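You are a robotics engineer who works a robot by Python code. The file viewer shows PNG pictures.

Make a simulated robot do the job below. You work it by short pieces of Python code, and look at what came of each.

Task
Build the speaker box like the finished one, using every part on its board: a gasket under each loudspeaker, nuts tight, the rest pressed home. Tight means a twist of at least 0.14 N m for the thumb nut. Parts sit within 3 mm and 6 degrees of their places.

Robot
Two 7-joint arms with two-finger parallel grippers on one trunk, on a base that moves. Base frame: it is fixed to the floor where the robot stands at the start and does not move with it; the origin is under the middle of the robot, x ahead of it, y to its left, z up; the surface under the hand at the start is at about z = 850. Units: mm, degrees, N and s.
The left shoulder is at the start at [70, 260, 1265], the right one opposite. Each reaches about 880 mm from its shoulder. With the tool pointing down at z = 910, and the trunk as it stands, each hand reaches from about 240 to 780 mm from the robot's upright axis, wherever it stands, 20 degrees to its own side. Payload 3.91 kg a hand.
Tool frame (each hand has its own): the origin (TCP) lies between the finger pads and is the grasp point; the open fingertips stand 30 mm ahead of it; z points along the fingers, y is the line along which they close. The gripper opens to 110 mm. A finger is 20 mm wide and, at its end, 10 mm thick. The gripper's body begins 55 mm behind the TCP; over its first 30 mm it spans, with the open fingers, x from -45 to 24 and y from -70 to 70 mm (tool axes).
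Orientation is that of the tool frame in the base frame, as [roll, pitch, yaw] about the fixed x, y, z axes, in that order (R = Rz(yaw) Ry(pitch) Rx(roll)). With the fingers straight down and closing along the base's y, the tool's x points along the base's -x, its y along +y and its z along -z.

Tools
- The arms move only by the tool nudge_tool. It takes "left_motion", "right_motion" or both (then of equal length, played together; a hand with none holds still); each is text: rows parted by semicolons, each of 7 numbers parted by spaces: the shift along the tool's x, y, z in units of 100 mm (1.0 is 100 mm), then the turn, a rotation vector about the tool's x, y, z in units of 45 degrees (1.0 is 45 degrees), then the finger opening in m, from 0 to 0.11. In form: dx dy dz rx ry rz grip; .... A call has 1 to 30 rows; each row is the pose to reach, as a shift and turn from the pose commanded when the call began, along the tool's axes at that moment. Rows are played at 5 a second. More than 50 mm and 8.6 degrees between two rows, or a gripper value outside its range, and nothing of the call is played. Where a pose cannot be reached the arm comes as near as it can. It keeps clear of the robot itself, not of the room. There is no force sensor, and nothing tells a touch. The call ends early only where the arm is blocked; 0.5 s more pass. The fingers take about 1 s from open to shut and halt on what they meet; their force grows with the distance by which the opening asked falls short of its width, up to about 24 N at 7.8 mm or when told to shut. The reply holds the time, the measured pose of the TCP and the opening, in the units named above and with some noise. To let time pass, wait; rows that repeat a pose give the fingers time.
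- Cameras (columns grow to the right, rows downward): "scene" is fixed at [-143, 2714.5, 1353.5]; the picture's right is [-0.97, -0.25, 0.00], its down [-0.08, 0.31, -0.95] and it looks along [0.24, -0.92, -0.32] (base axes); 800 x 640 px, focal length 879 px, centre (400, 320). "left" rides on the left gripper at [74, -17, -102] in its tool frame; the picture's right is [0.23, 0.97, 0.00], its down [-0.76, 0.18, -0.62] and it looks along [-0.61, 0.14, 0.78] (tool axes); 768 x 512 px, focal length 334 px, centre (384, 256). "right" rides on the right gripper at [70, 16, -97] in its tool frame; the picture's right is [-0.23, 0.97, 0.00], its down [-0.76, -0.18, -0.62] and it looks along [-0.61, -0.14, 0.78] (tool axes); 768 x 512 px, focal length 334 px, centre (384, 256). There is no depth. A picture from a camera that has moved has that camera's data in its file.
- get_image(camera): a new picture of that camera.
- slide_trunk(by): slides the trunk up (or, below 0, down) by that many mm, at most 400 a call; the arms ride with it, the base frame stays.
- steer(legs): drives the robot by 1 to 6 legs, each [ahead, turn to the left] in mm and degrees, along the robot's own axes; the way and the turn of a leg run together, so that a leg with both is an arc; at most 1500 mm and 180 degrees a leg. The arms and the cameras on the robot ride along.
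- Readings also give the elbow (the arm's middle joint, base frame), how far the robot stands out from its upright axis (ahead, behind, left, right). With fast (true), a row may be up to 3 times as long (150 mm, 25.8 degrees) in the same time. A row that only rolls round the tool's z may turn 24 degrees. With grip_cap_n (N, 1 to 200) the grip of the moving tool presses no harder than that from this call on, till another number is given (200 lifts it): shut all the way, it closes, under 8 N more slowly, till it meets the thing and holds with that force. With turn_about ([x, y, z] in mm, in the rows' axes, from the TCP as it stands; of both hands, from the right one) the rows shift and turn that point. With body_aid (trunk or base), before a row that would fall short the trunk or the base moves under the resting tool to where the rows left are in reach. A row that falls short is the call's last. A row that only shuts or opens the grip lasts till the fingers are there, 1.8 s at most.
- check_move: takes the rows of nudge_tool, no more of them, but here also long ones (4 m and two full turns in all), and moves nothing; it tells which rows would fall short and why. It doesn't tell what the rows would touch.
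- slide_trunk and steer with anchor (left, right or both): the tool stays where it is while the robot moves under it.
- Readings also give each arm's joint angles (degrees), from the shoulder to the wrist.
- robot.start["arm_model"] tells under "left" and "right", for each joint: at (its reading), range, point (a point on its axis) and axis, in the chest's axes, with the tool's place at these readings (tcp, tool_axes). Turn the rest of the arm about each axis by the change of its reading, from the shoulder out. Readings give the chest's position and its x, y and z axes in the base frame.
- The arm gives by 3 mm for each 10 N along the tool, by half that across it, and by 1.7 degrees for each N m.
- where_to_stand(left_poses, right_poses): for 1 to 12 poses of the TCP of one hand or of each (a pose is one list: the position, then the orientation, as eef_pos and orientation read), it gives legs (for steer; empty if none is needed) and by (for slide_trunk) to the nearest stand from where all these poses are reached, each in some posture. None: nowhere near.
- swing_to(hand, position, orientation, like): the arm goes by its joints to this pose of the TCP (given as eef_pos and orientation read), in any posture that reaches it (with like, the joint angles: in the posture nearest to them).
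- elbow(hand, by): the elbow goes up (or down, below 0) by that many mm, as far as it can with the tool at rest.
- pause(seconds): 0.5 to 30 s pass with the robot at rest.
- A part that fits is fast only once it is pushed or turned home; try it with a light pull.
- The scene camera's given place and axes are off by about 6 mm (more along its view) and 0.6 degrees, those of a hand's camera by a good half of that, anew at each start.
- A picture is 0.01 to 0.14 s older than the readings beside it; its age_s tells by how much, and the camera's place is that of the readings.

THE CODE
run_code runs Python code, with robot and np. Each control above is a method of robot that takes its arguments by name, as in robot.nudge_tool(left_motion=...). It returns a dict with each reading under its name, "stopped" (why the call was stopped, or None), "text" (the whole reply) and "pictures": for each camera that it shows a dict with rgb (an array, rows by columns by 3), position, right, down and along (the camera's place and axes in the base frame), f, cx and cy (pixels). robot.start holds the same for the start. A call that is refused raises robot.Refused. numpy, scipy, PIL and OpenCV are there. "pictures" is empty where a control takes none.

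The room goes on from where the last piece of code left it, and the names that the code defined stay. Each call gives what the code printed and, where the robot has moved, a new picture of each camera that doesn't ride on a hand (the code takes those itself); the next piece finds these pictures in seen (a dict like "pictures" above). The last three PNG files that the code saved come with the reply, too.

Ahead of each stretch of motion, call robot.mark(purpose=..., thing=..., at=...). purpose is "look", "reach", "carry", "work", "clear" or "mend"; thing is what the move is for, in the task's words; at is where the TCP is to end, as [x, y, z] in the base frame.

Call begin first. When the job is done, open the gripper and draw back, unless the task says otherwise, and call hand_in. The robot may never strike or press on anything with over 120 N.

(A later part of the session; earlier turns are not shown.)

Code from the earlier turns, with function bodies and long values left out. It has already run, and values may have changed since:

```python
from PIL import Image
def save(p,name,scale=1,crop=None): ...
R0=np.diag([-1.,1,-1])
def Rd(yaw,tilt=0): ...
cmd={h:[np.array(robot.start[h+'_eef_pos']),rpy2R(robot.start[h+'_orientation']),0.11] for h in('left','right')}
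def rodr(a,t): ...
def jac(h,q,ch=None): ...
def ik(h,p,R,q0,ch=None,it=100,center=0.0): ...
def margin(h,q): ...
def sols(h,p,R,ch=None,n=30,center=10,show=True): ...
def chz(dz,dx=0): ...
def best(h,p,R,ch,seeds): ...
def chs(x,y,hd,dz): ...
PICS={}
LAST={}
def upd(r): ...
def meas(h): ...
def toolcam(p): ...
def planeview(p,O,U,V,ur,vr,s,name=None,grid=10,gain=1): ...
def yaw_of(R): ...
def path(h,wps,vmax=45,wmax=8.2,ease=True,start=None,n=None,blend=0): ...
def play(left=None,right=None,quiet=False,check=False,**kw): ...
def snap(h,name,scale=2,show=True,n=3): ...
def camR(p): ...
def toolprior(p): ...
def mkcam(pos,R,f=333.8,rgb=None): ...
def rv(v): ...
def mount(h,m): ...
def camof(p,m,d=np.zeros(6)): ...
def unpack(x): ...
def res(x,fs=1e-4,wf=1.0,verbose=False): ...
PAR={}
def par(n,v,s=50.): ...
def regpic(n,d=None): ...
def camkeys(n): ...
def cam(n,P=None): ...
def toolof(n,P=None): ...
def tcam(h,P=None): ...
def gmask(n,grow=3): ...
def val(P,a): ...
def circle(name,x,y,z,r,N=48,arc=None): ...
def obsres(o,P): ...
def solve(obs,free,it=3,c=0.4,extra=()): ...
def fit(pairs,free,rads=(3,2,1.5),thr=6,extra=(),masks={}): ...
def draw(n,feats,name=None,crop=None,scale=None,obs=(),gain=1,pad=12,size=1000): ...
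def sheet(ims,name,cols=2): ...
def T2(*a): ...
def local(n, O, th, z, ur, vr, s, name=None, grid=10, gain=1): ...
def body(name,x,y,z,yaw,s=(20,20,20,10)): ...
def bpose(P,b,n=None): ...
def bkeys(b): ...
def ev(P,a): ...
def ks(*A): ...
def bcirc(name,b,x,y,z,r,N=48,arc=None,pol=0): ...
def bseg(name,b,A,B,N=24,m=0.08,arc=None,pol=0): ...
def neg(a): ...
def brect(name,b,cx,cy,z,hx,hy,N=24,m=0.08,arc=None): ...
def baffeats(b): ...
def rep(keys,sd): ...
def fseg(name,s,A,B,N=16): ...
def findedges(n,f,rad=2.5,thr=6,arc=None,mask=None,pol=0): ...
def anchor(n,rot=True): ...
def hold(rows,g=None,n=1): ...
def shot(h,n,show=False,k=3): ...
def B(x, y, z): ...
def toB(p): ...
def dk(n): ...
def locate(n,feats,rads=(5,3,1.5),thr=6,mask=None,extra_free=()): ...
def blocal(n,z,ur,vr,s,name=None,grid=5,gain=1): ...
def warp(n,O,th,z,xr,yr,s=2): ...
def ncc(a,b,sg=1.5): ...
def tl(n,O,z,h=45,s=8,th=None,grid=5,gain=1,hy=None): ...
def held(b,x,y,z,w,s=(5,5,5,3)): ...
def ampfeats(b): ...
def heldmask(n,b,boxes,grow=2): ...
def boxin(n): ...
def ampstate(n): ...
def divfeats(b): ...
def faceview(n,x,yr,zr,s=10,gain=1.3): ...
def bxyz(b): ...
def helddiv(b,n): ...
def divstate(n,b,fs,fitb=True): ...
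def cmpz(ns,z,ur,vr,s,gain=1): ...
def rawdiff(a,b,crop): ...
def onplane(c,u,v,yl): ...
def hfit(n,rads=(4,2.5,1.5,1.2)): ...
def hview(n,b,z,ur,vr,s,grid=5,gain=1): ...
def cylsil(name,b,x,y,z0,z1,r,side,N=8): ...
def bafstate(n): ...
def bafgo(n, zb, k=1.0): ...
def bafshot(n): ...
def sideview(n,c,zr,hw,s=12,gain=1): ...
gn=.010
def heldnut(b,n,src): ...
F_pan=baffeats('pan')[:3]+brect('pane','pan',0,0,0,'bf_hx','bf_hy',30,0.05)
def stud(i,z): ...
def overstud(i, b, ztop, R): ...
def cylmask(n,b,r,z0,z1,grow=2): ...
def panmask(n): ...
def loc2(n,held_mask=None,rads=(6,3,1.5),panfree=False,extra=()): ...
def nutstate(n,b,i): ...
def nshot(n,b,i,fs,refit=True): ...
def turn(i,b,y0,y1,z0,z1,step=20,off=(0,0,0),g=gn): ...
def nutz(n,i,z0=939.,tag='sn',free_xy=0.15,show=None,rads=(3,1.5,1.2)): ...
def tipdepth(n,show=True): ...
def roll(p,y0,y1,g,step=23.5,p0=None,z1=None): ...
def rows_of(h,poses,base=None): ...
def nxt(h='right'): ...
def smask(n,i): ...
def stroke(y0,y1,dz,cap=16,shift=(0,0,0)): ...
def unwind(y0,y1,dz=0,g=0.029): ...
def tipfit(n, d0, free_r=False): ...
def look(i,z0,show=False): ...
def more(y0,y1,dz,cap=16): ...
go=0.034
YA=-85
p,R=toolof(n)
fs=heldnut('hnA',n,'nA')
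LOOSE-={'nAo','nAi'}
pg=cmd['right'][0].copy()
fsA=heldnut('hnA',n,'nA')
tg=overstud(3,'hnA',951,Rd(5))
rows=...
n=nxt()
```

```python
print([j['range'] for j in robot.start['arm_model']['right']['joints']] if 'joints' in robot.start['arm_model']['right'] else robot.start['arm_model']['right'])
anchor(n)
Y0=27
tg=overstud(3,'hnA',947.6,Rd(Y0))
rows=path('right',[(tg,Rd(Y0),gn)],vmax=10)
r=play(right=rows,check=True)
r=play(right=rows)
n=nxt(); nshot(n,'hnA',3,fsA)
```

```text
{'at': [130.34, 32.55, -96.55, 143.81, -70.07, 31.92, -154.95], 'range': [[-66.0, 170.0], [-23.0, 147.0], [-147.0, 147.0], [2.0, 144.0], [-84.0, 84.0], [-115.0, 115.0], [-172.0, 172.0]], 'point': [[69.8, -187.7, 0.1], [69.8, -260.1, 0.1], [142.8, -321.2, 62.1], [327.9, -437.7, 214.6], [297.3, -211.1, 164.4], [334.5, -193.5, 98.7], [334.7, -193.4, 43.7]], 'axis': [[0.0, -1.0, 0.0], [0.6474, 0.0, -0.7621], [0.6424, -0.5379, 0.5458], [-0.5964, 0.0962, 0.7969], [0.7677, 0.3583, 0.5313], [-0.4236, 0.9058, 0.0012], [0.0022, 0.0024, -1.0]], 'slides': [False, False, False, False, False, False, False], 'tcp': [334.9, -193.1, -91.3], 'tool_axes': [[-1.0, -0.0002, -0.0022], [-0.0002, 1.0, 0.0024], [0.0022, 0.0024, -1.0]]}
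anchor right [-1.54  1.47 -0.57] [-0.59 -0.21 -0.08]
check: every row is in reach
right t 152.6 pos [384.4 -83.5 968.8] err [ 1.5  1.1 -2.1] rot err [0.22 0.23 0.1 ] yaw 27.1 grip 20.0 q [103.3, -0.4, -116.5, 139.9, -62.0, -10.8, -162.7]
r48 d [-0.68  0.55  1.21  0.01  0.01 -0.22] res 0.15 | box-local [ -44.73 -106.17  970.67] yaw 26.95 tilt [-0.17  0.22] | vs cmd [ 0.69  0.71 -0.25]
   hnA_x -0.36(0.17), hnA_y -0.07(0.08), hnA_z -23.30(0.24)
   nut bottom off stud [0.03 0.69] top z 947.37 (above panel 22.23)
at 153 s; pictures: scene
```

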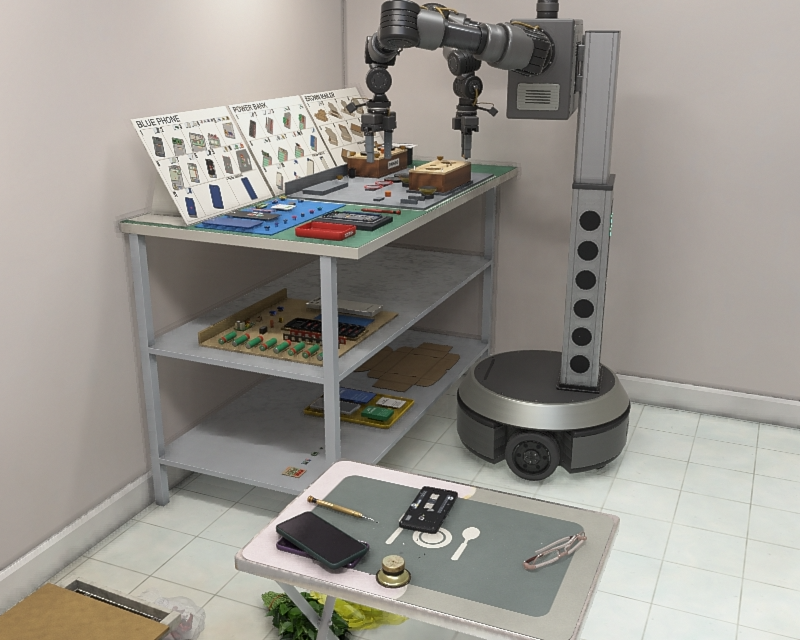

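```python
p=cmd['right'][0].copy()
rows=[(p+[0,-0.4,-1.2],Rd(Y0),gn),(p+[0,-0.5,-4],Rd(Y0),gn),(p+[0,-0.5,-6.3],Rd(Y0),gn),(p+[0,-0.5,-7.6],Rd(Y0),gn)]
r=play(right=rows)
n=nxt(); nshot(n,'hnA',3,fsA)
sheet([nutz(n,3,941),tipdepth(n)],'a.png'); print(tipfit(n,5))
```

```text
right t 153.5 pos [384.1 -85.4 963.7] err [ 1.2 -0.3  0.4] rot err [0.36 0.18 0.1 ] yaw 27.1 grip 20.0 q [102.4, -0.3, -117.1, 139.6, -62.2, -11.8, -163.1]
r49 d [-1.72  1.11  1.03  0.06 -0.07 -0.14] res 0.19 | box-local [ -45.18 -106.66  964.96] yaw 26.92 tilt [-0.08  0.37] | vs cmd [0.18 0.78 1.64]
   hnA_x -0.41(0.17), hnA_y -0.04(0.08), hnA_z -23.25(0.24)
   nut bottom off stud [-0.42  0.29] top z 941.71 (above panel 16.57)
r49 nut above panel 16.25 off [-0.1   0.27] in hand [ -0.17  -0.16 -23.57] hand z 964.96 res 0.18
4.994283731163038
at 154 s; pictures: scene, a.png
```

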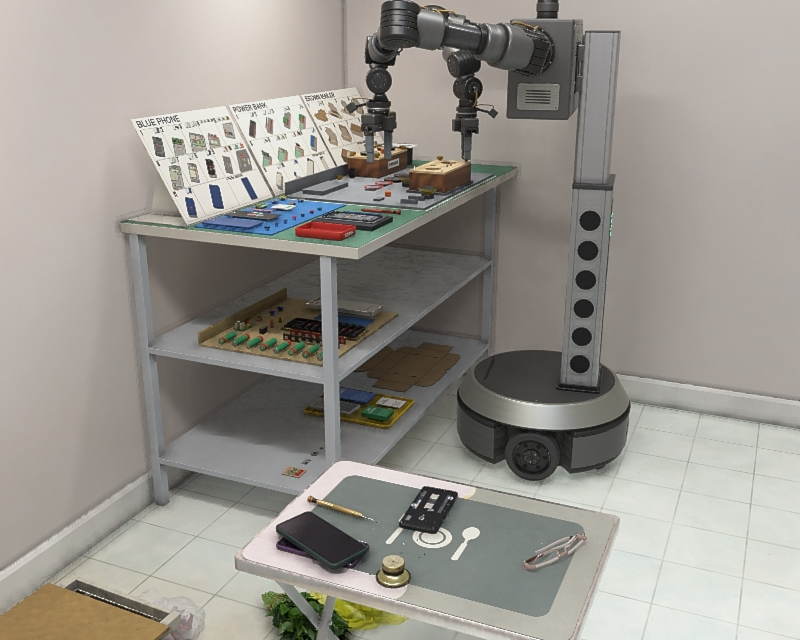

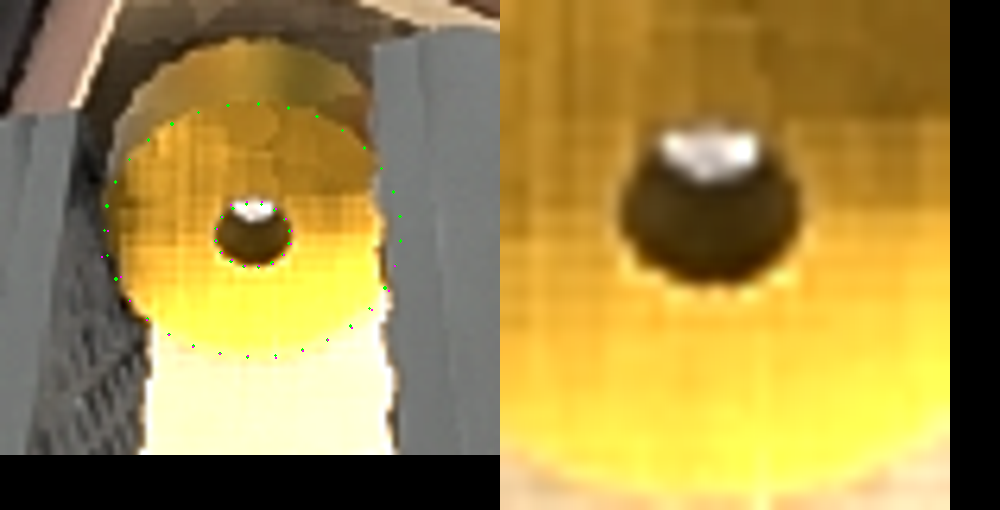

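```python
Y1=-302
robot.mark(purpose='work',thing='thumb nut (front right)',at=(cmd['right'][0]-[0,0,3]).tolist())
p=cmd['right'][0].copy(); rows=roll(p+[0,0,-0.4],Y0,Y1,gn,step=22.1,p0=p)
r=play(right=rows,check=True)
if 'every row' in r['text']:
    r=play(right=rows,grip_cap_n=16)
    A=look(3,940.5); sheet(A,'a.png')
```

```text
check: every row is in reach
right t 157.0 pos [384.  -85.  963.1] err [1.1 0.1 0.2] rot err [0.36 0.01 0.1 ] yaw 58.1 grip 19.8 q [111.8, -6.1, -128.0, 139.4, -46.2, -12.9, 164.7]
r50 d [-1.59  1.43  1.15 -0.13 -0.   -0.  ] res 0.11 | box-local [ -45.55 -106.95  964.52] yaw 58.12 tilt [-0.02  0.2 ] | vs cmd [-0.23  0.55  1.6 ]
r50 nut above panel 15.92 off [-0.17  0.14] in hand [  0.08  -0.22 -23.46] hand z 964.52 res 0.21
   twist lag 0.12 tip depth 4.28
at 157 s; pictures: scene, a.png
```

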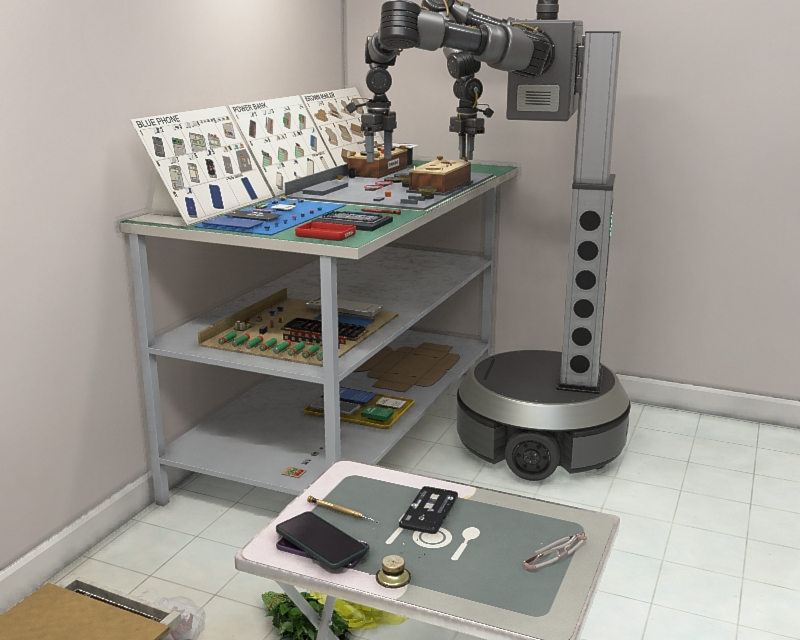

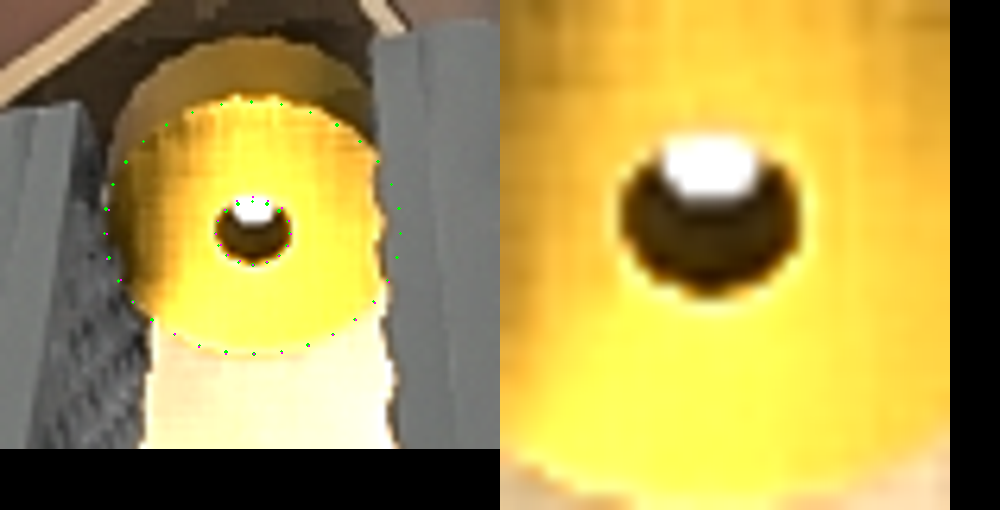

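```python
def ok(rows,h='right'):
    t=robot.check_move(**{h+'_motion':rows_of(h,rows)})['text']
    if 'every row' not in t: print('CHECK',t); raise RuntimeError('reach')
def stroke(y0,y1,dz,cap=16,shift=(0,0,0)):
    p=cmd['right'][0]+np.array(shift); rows=[(p,Rd(y0),gn)]+roll(p+[0,0,-dz],y0,y1,gn,step=22.1,p0=p); ok(rows)
    return play(right=rows,grip_cap_n=cap)
def unwind(y0,y1,dz=0,g=0.029,shift=(0,0,0)):
    p=cmd['right'][0].copy(); rows=[(p,Rd(y0),g)]+roll(p+[0,0,dz]+np.array(shift),y0,y1,g,step=22.1,p0=p); ok(rows)
    return play(right=rows)
A=[]
for k in range(3):
    r=unwind(Y1,Y0,dz=-0.6 if k==0 else 0)
    r=stroke(Y0,Y1,0.7)
    A+=look(3,940.3-0.7*k)
sheet(A,'a.png',4)
```

```text
right t 161.0 pos [383.  -84.6 962.8] err [0.1 0.5 0.5] rot err [0.13 0.18 0.5 ] yaw 27.5 grip 28.6 q [103.1, -0.6, -117.0, 139.6, -61.8, -11.0, -163.1]
right t 165.2 pos [383.4 -85.6 961.5] err [ 0.5 -0.5 -0.1] rot err [0.41 0.1  0.  ] yaw 58.0 grip 19.8 q [111.4, -6.0, -128.0, 139.4, -46.5, -13.0, 164.8]
r51 d [-1.25  0.57  0.74 -0.19  0.1  -0.09] res 0.10 | box-local [ -45.63 -107.21  962.66] yaw 57.92 tilt [-0.14  0.18] | vs cmd [-0.36  0.31  1.04]
r51 nut above panel 15.06 off [-0.11  0.09] in hand [  0.38  -0.3  -22.46] hand z 962.66 res 0.21
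   twist lag -0.08 tip depth 3.17
right t 169.1 pos [384.5 -86.  961. ] err [ 1.6 -0.9 -0.6] rot err [0.36 0.18 0.3 ] yaw 27.3 grip 28.5 q [102.0, -0.2, -117.2, 139.3, -62.3, -11.7, -163.6]
right t 173.2 pos [385.4 -85.5 962.7] err [ 2.5 -0.4  1.8] rot err [0.36 0.01 0.2 ] yaw 58.2 grip 19.8 q [111.1, -6.1, -128.0, 139.2, -46.7, -13.2, 164.7]
r52 d [-2.32  1.05  0.37 -0.17  0.03  0.01] res 0.12 | box-local [ -45.37 -106.79  962.06] yaw 58.15 tilt [0.01 0.18] | vs cmd [-0.03  0.69  1.14]
r52 nut above panel 14.58 off [-0.11  0.09] in hand [ -0.15  -0.18 -22.35] hand z 962.06 res 0.15
   twist lag 0.15 tip depth 2.64
right t 177.4 pos [385.3 -85.8 962.7] err [ 2.4 -0.7  1.8] rot err [0.27 0.14 0.3 ] yaw 27.3 grip 28.8 q [102.1, -0.4, -117.1, 139.4, -62.3, -11.8, -163.3]
right t 181.4 pos [384.6 -85.  960.5] err [1.7 0.1 0.3] rot err [ 0.48 -0.18  0.  ] yaw 58.0 grip 19.7 q [110.9, -6.0, -128.2, 139.2, -46.5, -13.6, 164.5]
r53 d [-1.4   0.58  0.58 -0.08 -0.02  0.82] res 0.13 | box-local [ -45.41 -106.39  960.54] yaw 58.82 tilt [0.15 0.42] | vs cmd [-0.01  1.08  0.32]
r53 nut above panel 13.56 off [-0.23  0.24] in hand [ -0.54  -0.19 -21.83] hand z 960.54 res 0.28
   twist lag 0.82 tip depth 2.11
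at 181 s; pictures: scene, a.png
```

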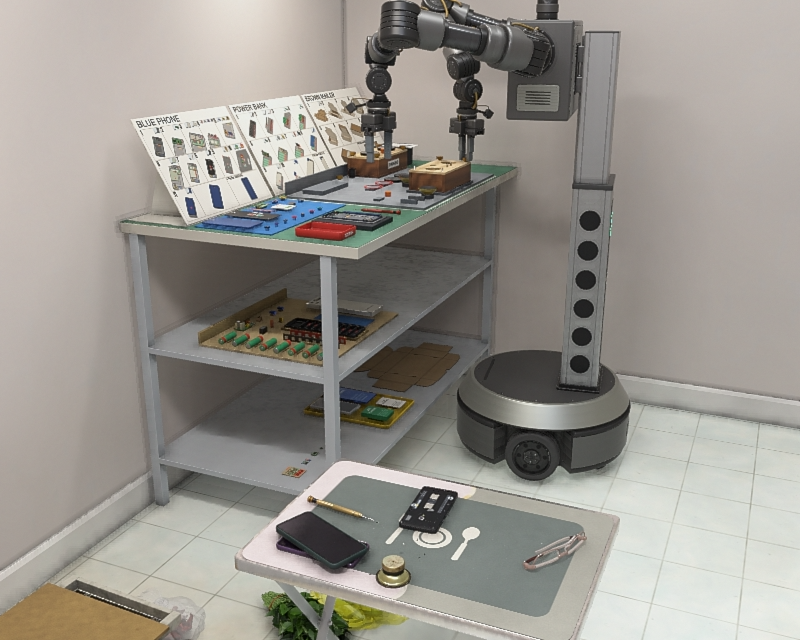

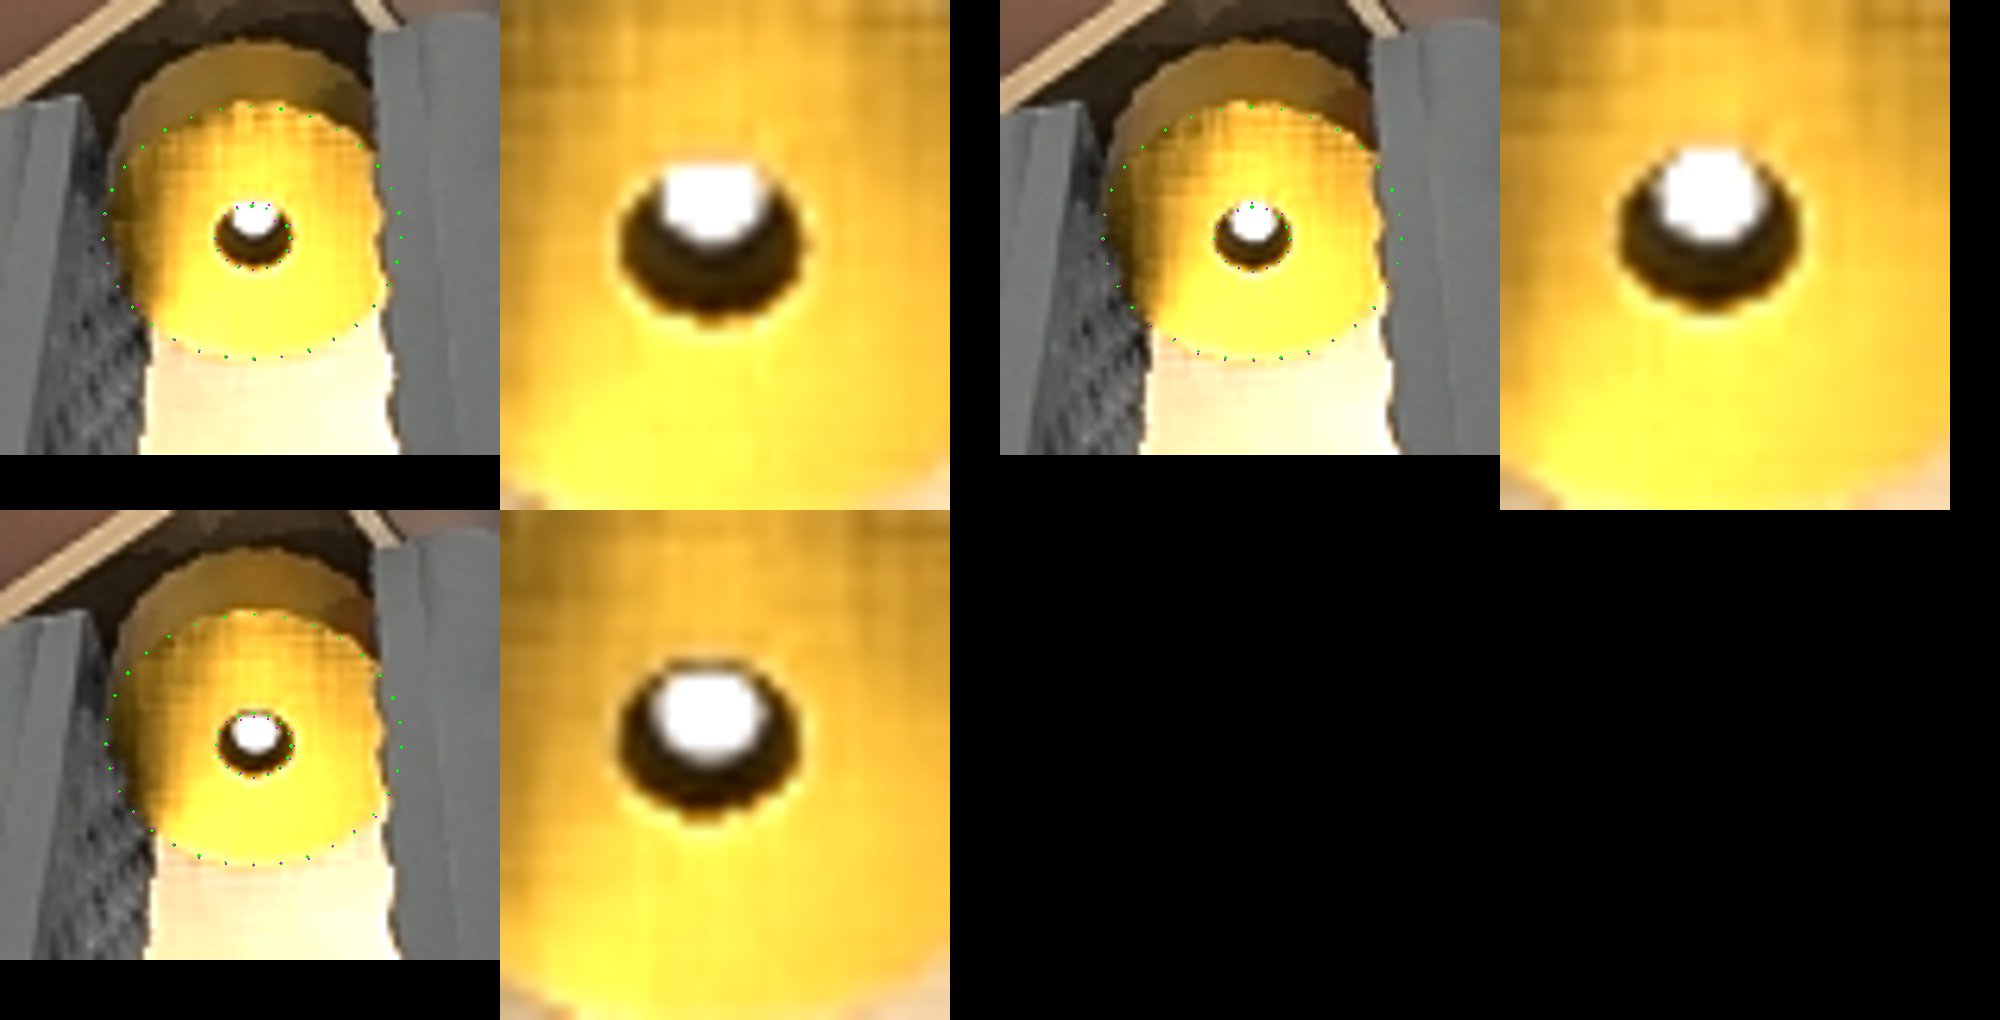

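```python
a=PICS['r52']['rgb'].astype(float); b=PICS['r53']['rgb'].astype(float)
Image.fromarray(np.dstack([a.mean(2),b.mean(2),b.mean(2)]).astype(np.uint8)).resize((1536,1024),Image.BICUBIC).save('a.png')
draw('r53',F_pan+list(LOOSE),'b.png',crop=(0,0,768,400),scale=2)
```

```text
at 181 s; pictures: a.png, b.png
```

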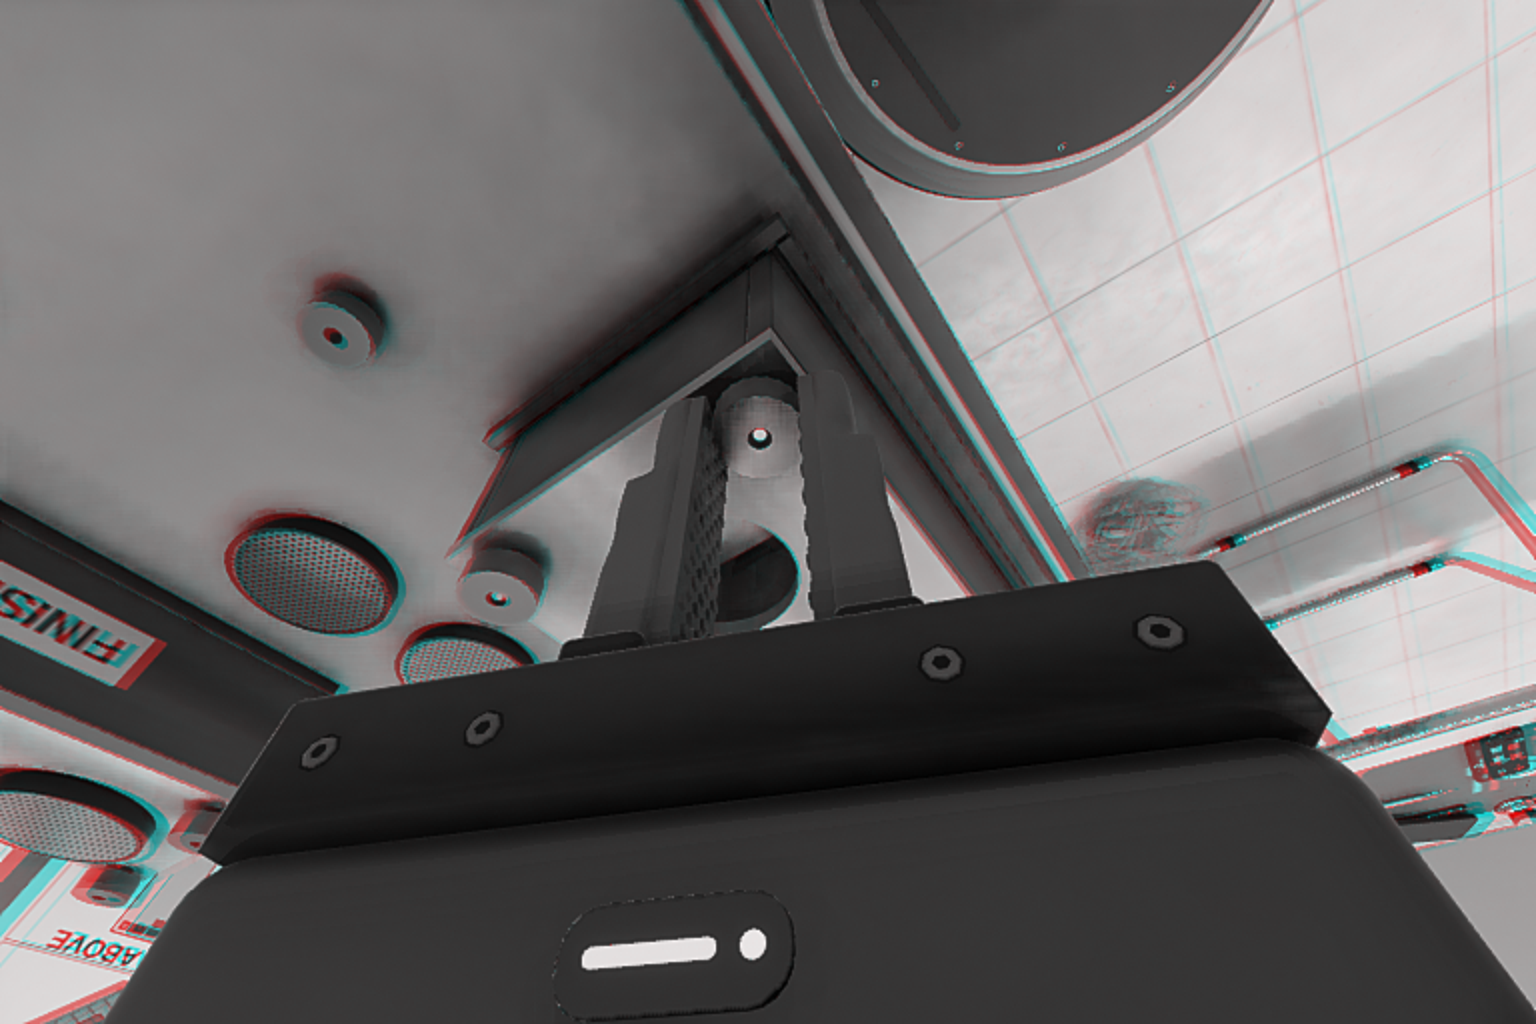

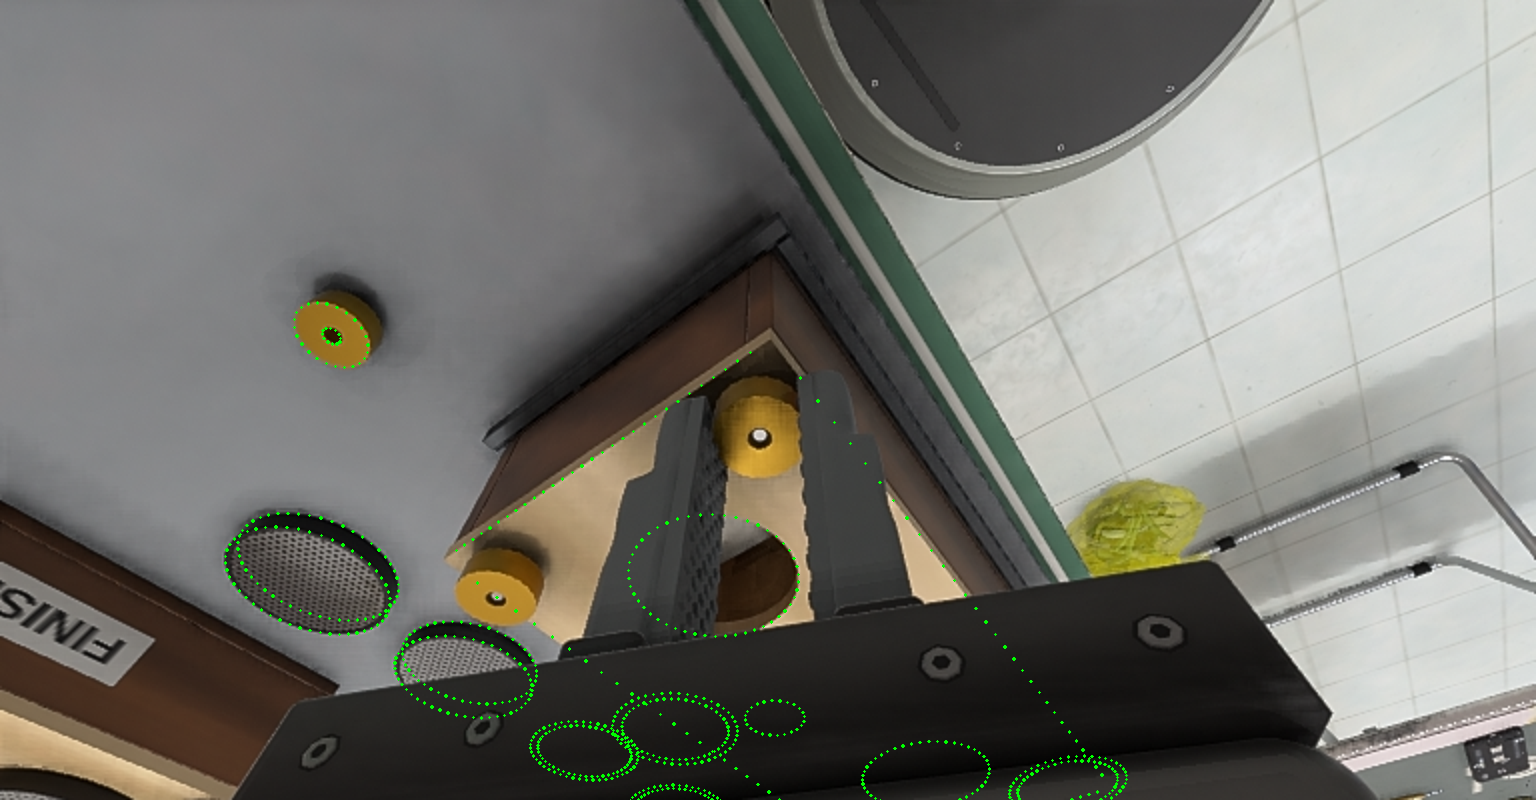

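```python
for n in ['r31','r32','r34','r36','r38','r40','r41','r43','r44','r50','r51','r52','r53']:
    p,R=toolof(n); print(n,{k:v for k,v in PICS[n].items() if k in('age_s','grip')},'lag %.2f'%((yaw_of(R)-yaw_of(PICS[n]['cmd'][1])+180)%360-180),'d5 %.2f'%PAR[n+'_d5'])
A=look(3,938.7); print(PICS['r54'].get('age_s'))
r=robot.get_image(camera='right'); print(r['text'][:1500])
```

```text
r31 {'age_s': 0.099, 'grip': 19.9} lag 0.33 d5 0.42
r32 {'age_s': 0.103, 'grip': 19.9} lag 0.33 d5 0.37
r34 {'age_s': 0.084, 'grip': 19.7} lag -0.27 d5 -0.05
r36 {'age_s': 0.098, 'grip': 19.9} lag 0.17 d5 0.06
r38 {'age_s': 0.096, 'grip': 19.8} lag 0.21 d5 0.18
r40 {'age_s': 0.075, 'grip': 19.9} lag -0.17 d5 -0.07
r41 {'age_s': 0.078, 'grip': 19.9} lag -0.12 d5 0.01
r43 {'age_s': 0.09, 'grip': 21.6} lag 0.02 d5 0.14
r44 {'age_s': 0.091, 'grip': 19.7} lag 0.11 d5 0.08
r50 {'age_s': 0.082, 'grip': 19.8} lag 0.12 d5 -0.00
r51 {'age_s': 0.096, 'grip': 19.8} lag -0.08 d5 -0.09
r52 {'age_s': 0.076, 'grip': 19.8} lag 0.15 d5 0.01
r53 {'age_s': 0.09, 'grip': 19.7} lag 0.82 d5 0.82
r54 d [-1.4   0.57  0.62 -0.08 -0.01  0.82] res 0.12 | box-local [ -45.4  -106.41  960.58] yaw 58.83 tilt [0.15 0.42] | vs cmd [-0.01  1.07  0.35]
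r54 nut above panel 13.59 off [-0.22  0.24] in hand [ -0.52  -0.19 -21.85] hand z 960.58 res 0.27
   twist lag 0.83 tip depth 2.12
0.09
taken
at 181 s; pictures: none, as the robot has not moved
```

```python
r=unwind(Y1,Y0)
r=stroke(Y0,Y1+22,0.3)
A=look(3,938.3)
r=more(Y1+22,Y1,0)
A+=look(3,938.3)
sheet(A,'a.png',4)
```

```text
right t 186.0 pos [385.5 -85.4 960.1] err [ 2.6 -0.3 -0.1] rot err [0.04 0.13 0.5 ] yaw 27.5 grip 28.9 q [102.8, -0.7, -117.5, 139.4, -61.6, -11.5, -163.5]
right t 189.9 pos [383.2 -85.4 958.9] err [ 0.3 -0.3 -1. ] rot err [0.13 0.18 0.4 ] yaw 80.4 grip 21.1 q [110.3, -5.7, -127.7, 138.8, -47.5, -12.9, 142.1]
r55 d [-1.95  0.5   1.42 -0.24 -0.06 -0.02] res 0.17 | box-local [ -45.76 -107.82  960.72] yaw 80.31 tilt [-0.15 -0.12] | vs cmd [-0.57 -0.28  0.8 ]
r55 nut above panel 13.35 off [-0.3   0.14] in hand [  0.98  -0.34 -22.23] hand z 960.72 res 0.27
   twist lag 0.31 tip depth 1.77
right t 190.7 pos [383.8 -85.8 959.5] err [ 0.9 -0.7 -0.4] rot err [ 0.53 -0.1  -0.1 ] yaw 57.9 grip 20.5 q [110.4, -5.8, -127.9, 139.1, -47.2, -13.7, 164.7]
r56 d [-1.42  1.51  1.9  -0.24  0.13 -0.11] res 0.14 | box-local [ -45.47 -106.84  960.81] yaw 57.80 tilt [0.   0.25] | vs cmd [-0.14  0.65  0.89]
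r56 nut above panel 13.26 off [-0.14  0.15] in hand [ -0.06  -0.22 -22.41] hand z 960.81 res 0.30
   twist lag -0.20 tip depth 1.66
at 191 s; pictures: scene, a.png
```

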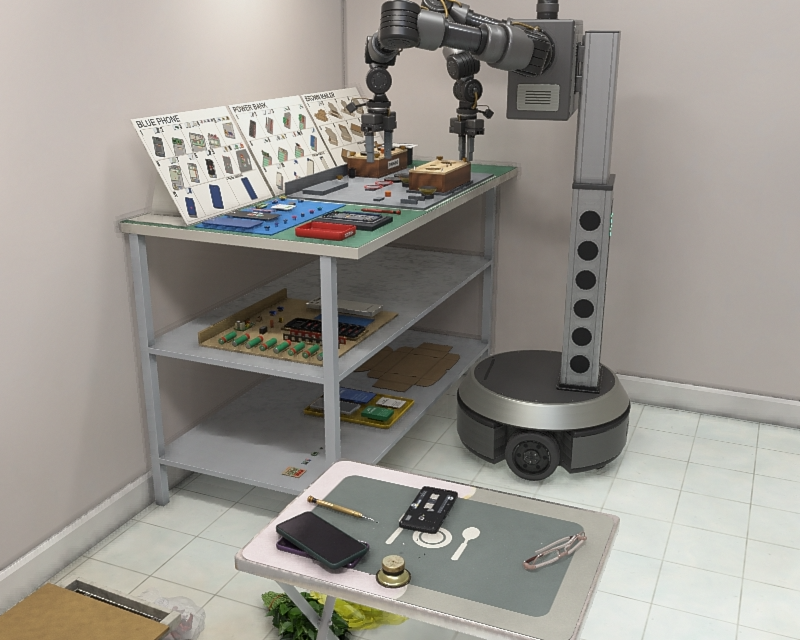

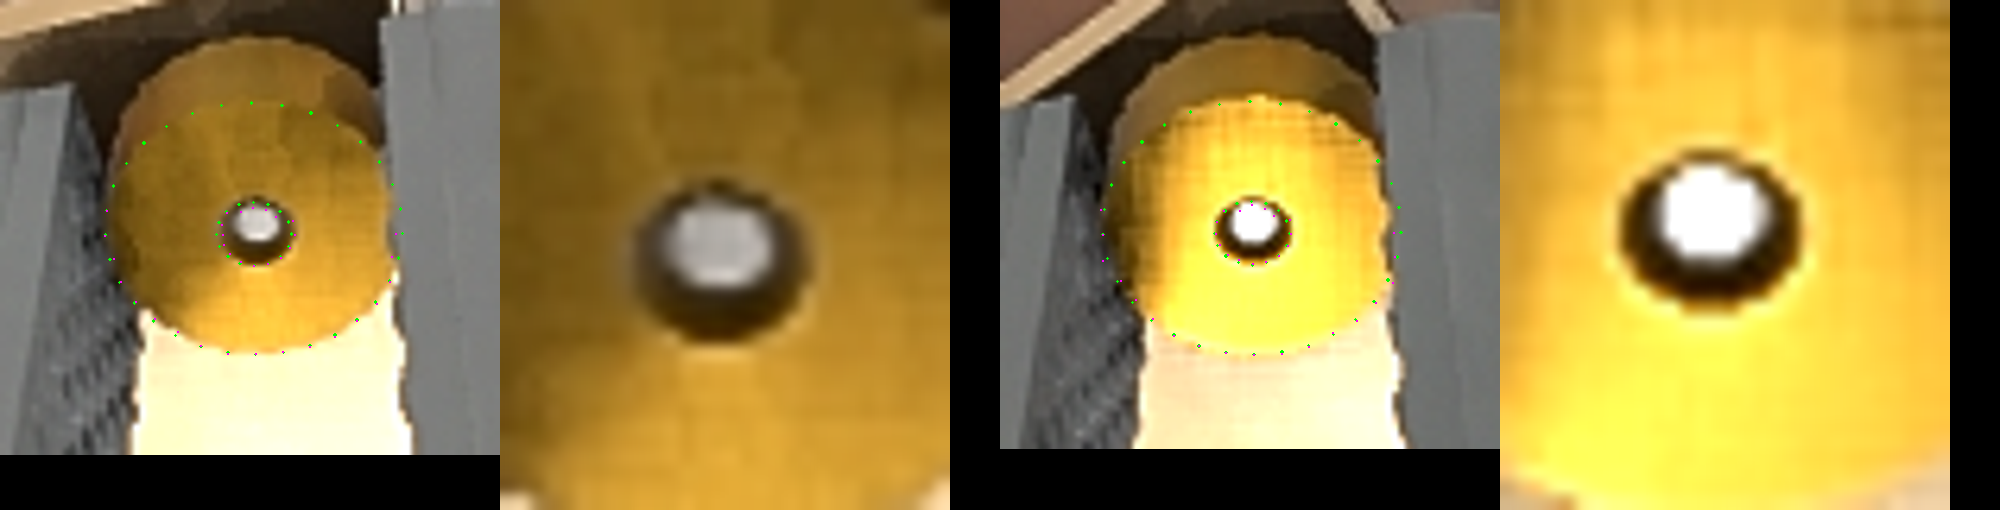

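```python
print(LAST['right_joint angles'],LAST['left_joint angles'],LAST['chest position'])
qr=np.array(LAST['right_joint angles']); ql=np.array(LAST['left_joint angles'])
sr=[np.r_[qr[:6],0.],np.array([100,10,-115,125,-60,-5,0.]),np.array([70,20,-100,80,-60,-30,0.])]
sl=[np.r_[ql[:6],0.],np.array([100,10,115,125,60,-5,0.]),np.array([70,20,100,80,60,-30,0.])]
T={'right':[('FL',stud(2,960)),('FLh',stud(2,985)),('BL',stud(0,960)),('nD',bxyz('nD')+[0,0,23.5]),('port',bxyz('port')+[0,0,20]),('portT',B(26,0,950)),('spL',B(0,68,955)),('spR',B(0,-68,955)),('kRT',B(-27,-16,960)),('kLT',B(-27,16,960)),('kR',bxyz('kR')+[0,0,23])],
   'left':[('spL',B(0,68,955)),('spLh',B(0,68,1000)),('spR',B(0,-68,955)),('kLT',B(-27,16,960)),('g1',bxyz('g1')+[0,0,27]),('g2',bxyz('g2')+[0,0,27]),('s2',bxyz('s2')+[0,0,25]),('grL',bxyz('grL')+[0,0,25]),('s1',bxyz('s1')+[0,0,25])]}
for hd in (0,8,12,15):
    ch=chs(90.4,0,hd,0); out=[]
    for h in T:
        for nm,p in T[h]:
            q,m,e=best(h,p,Rd(-150 if h=='right' else 172),ch,sr if h=='right' else sl)
            out.append('%s:%s %s'%(h[0],nm,'%.0f'%m if q is not None else 'X%.0f'%e))
    print(hd,' | '.join(out))
```

```text
[110.4, -5.8, -127.9, 139.1, -47.2, -13.7, 164.7] [106.8, 42.9, -115.9, 115.8, -71.6, 5.1, -37.6] [89.9, 0.2, 1273.1]
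0 r:FL 0 | r:FLh 0 | r:BL 4 | r:nD X31 | r:port 2 | r:portT 17 | r:spL 7 | r:spR 17 | r:kRT 15 | r:kLT 11 | r:kR 16 | l:spL 17 | l:spLh 14 | l:spR 10 | l:kLT 17 | l:g1 17 | l:g2 16 | l:s2 18 | l:grL 10 | l:s1 9
8 r:FL 6 | r:FLh 6 | r:BL 13 | r:nD X3 | r:port 14 | r:portT 19 | r:spL 14 | r:spR 9 | r:kRT 14 | r:kLT 17 | r:kR 14 | l:spL 19 | l:spLh 20 | l:spR 3 | l:kLT 14 | l:g1 16 | l:g2 10 | l:s2 15 | l:grL X5 | l:s1 17
12 r:FL 9 | r:FLh 10 | r:BL 17 | r:nD 17 | r:port 15 | r:portT 19 | r:spL 18 | r:spR 6 | r:kRT 11 | r:kLT 16 | r:kR 13 | l:spL 19 | l:spLh 20 | l:spR 0 | l:kLT 11 | l:g1 14 | l:g2 4 | l:s2 10 | l:grL X32 | l:s1 17
15 r:FL 12 | r:FLh 12 | r:BL 19 | r:nD 15 | r:port 15 | r:portT 18 | r:spL 19 | r:spR 3 | r:kRT 8 | r:kLT 14 | r:kR 13 | l:spL 16 | l:spLh 17 | l:spR X5 | l:kLT 9 | l:g1 9 | l:g2 X2 | l:s2 7 | l:grL X50 | l:s1 18
at 191 s; pictures: none, as the robot has not moved
```

```python
anchor('r56')
p0=cmd['right'][0].copy(); gC=bxyz('nC')+[0,0,23.5]; YC=-150
rows=[(p0,Rd(Y1),go)]
mid=np.r_[(p0[:2]+gC[:2])/2+[-6,-10],987]
rows+=path('right',[(p0+[0,0,22],Rd(Y1+14),go),(mid,Rd(-240),go),(np.r_[gC[:2],972],Rd(-195),go),(gC+[0,0,25],Rd(YC-10),go),(gC,Rd(YC),go)],vmax=25,wmax=8.2,blend=0.8,start=rows[0])
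print(len(rows)); ok(rows)
robot.mark(purpose='reach',thing='thumb nut (third)',at=gC.tolist())
r=play(right=rows)
n=nxt(); shot('right',n,show=True); loc2(n); fsC=heldnut('hnC',n,'nC')
```

```text
anchor right [-0.14  0.65  0.89] [ 0.25 -0.   -0.2 ]
22
right t 195.5 pos [ 486.2 -174.6  892. ] err [ 2.9 -0.9 -1.1] rot err [0.04 0.14 0.3 ] yaw -149.7 grip 33.6 q [95.6, 20.0, -126.6, 122.4, -57.3, -13.0, -23.6]
r57 d [-0.22  0.55  1.46  0.15  0.01 -0.09] res 0.31 | box-local [  69.86 -180.31  893.08] yaw -149.78 tilt [-0.14  0.11] | vs cmd [ 2.8  -0.42 -0.03]
prior [  2.18  -1.7  -23.48]
hnC_x 2.08(0.24), hnC_y -0.64(0.40), hnC_z -23.45(0.25)
at 196 s; pictures: scene, r57.png
```

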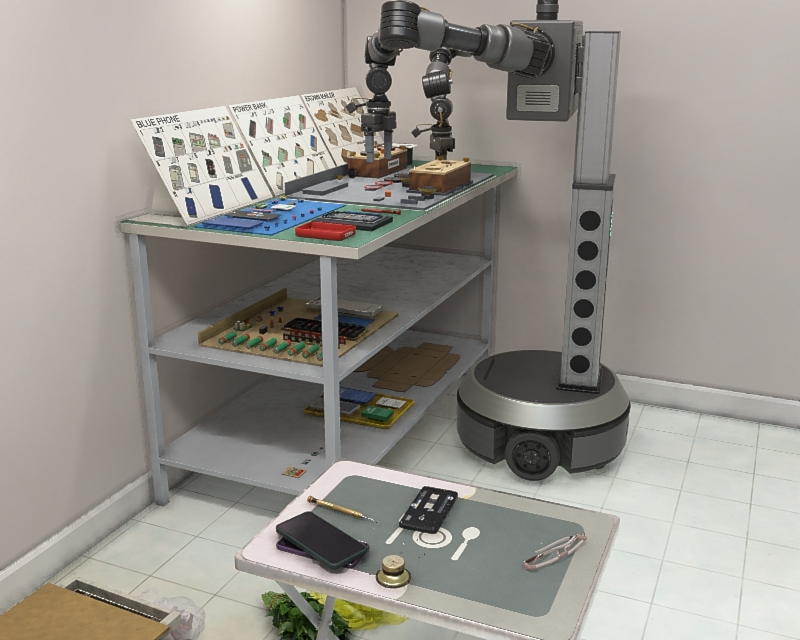

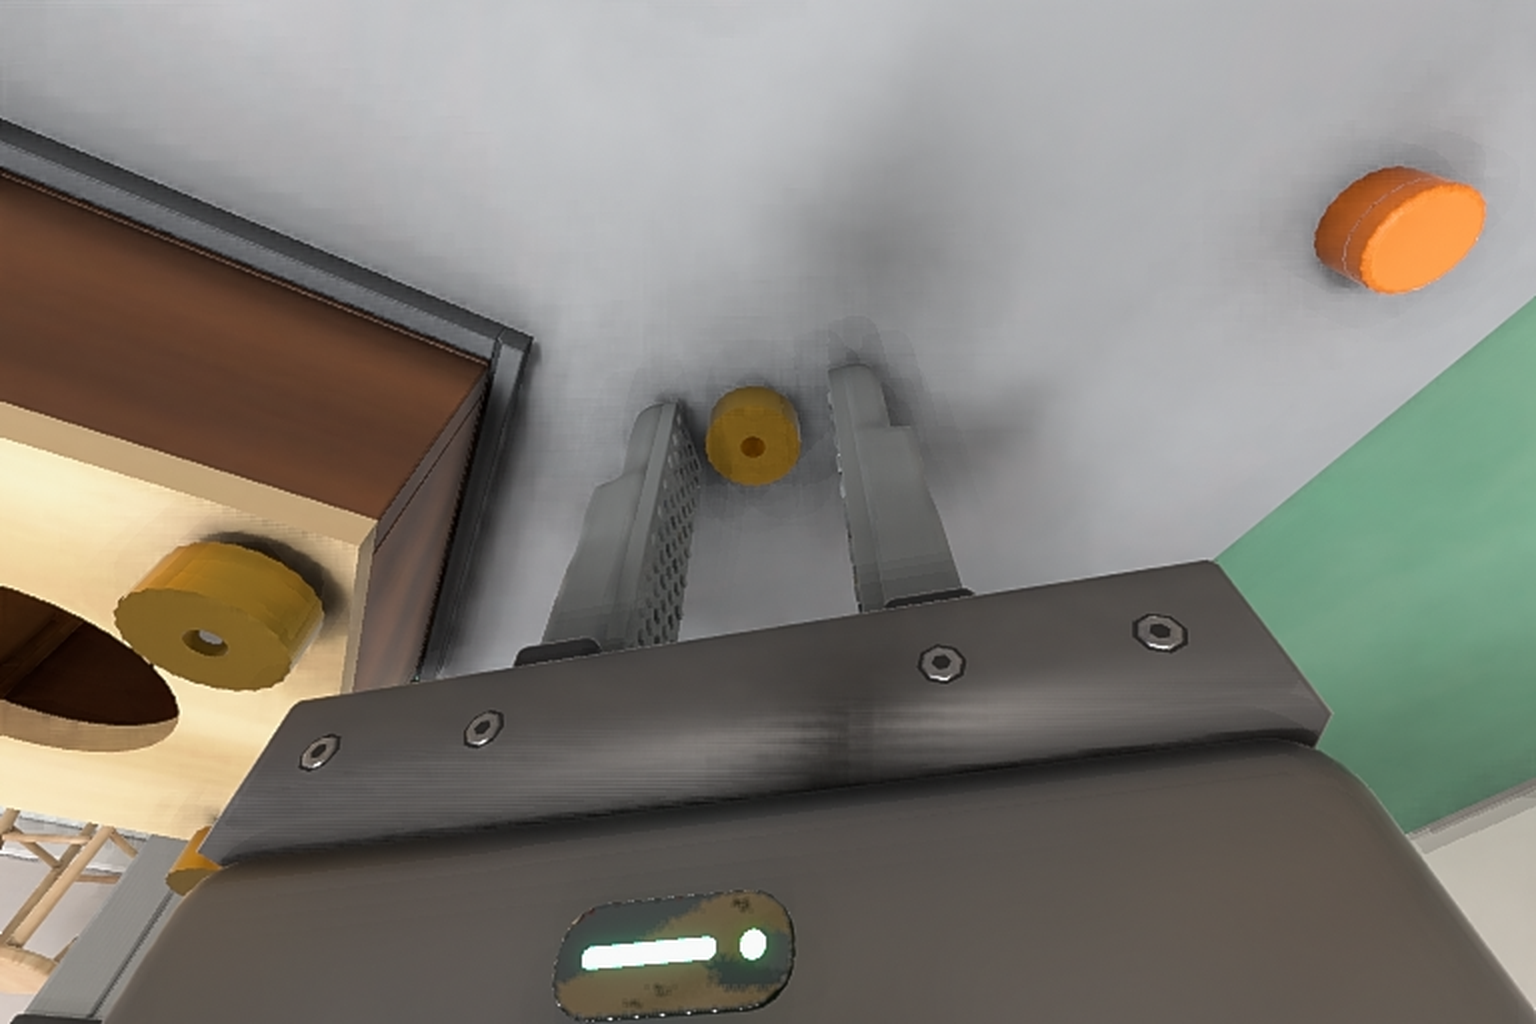

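```python
anchor(n)
pg=gC.copy(); LOOSE-={'nCo','nCi'}
r=play(right=[(pg,Rd(YC),0.030),(pg,Rd(YC),gn)],grip_cap_n=16)
n=nxt(); shot('right',n); loc2(n); fsC=heldnut('hnC',n,'nC'); draw(n,fsC,'a.png',gain=1.5,size=500)
ch=chs(90.4,0,12,0)
for i in (2,0):
    q,m,e=best('right',stud(i,962),Rd(-150),ch,sr); print(i,np.round(q,1),m)
```

```text
anchor right [ 2.8  -0.42 -0.03] [0.11 0.14 0.22]
right t 196.5 pos [ 483.6 -172.9  892.8] err [ 0.3  0.8 -0.3] rot err [0.04 0.14 0.2 ] yaw -149.8 grip 21.3 q [95.5, 19.8, -126.5, 122.8, -57.4, -13.3, -22.9]
r58 d [-0.45  0.99  0.07  0.04 -0.15  0.03] res 0.18 | box-local [  66.64 -179.53  892.97] yaw -149.68 tilt [0.03 0.04] | vs cmd [-0.27  0.83 -0.13]
prior [  0.2    0.86 -23.37]
hnC_x 0.51(0.18), hnC_y -0.30(0.09), hnC_z -23.30(0.24)
2 [ 101.2  -13.7 -109.7  110.5  -65.3    2.7   14.9] 9.275969536368425
0 [ 100.5   -6.1 -112.   100.7  -65.5    6.1   -1.9] 16.946029808605793
at 197 s; pictures: scene, a.png
```

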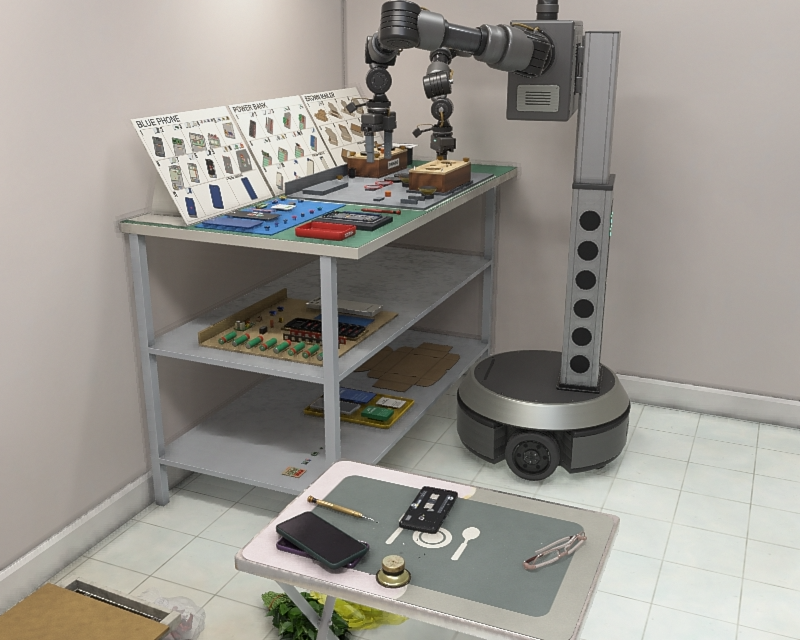

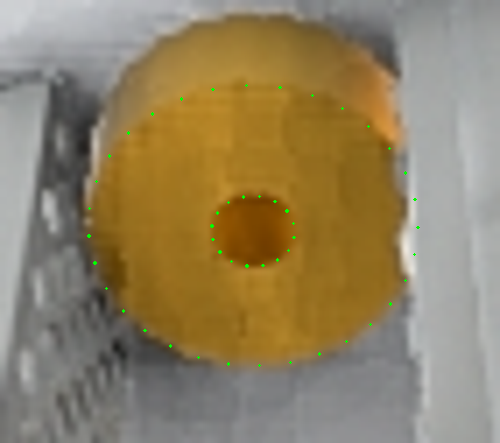

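```python
tgC=overstud(2,'hnC',951,Rd(27))
robot.mark(purpose='carry',thing='thumb nut (front left)',at=tgC.tolist())
rows=path('right',[(pg+[0,0,70],Rd(YC+30),gn),(pg+[-4,12,102],Rd(YC+45),gn)],vmax=30,blend=0.6); ok(rows)
r=play(right=rows)
r=robot.steer(legs=[[0,12]]); upd(r); print(r['text'])
for h in('left','right'):
    p,R=meas(h); print(h,p,yaw_of(R)); cmd[h][0]=p.copy(); cmd[h][1]=Rd(yaw_of(R))
n=nxt(); shot('right',n,show=True); loc2(n,cylmask(n,'hnC',11,-12,0))
```

```text
right t 198.3 pos [ 479.8 -162.7  993.9] err [ 0.5 -1.  -1.2] rot err [ 0.05 -0.22  0.1 ] yaw -104.9 grip 21.3 q [109.5, 19.6, -121.1, 131.8, -59.9, -1.8, -58.4]
time: 199.9
left_eef_pos: [487.9, 392.7, 1008.2]
left_orientation: [179.6, -0.1, -6.6]
left_grip_width: 75.4
left_joint angles: [106.8, 42.8, -115.8, 115.8, -71.6, 5.2, -37.5]
left_elbow: [335.6, 558.5, 1345.2]
right_eef_pos: [502.9, -76.2, 995.1]
right_orientation: [179.8, 0.0, 87.0]
right_grip_width: 21.3
right_joint angles: [109.5, 19.6, -121.1, 131.8, -60.0, -1.7, -58.3]
right_elbow: [577.6, -267.7, 1377.3]
trunk travel left (down, up): [-782.0, 158.0]
robot x, y, heading: [93.1, 2.2, 12.0]
stands out: [571.0, 284.0, 575.0, 439.0]
chest position: [89.7, 1.5, 1272.2]
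chest axes: [[0.9781, 0.208, 0.0], [-0.208, 0.9781, -0.0009], [-0.0002, 0.0009, 1.0]]
left [ 487.9  392.7 1008.2] 173.4
right [502.9 -76.2 995.1] -93.00000000000001
r59 d [-1.4   0.63  0.54 -0.05 -0.28 -0.05] res 0.16 | box-local [ 71.45 -81.14 995.31] yaw -93.08 tilt [ 0.5  -0.01] | vs cmd [-0.67 -0.06  0.21]
at 200 s; pictures: scene, r59.png
```

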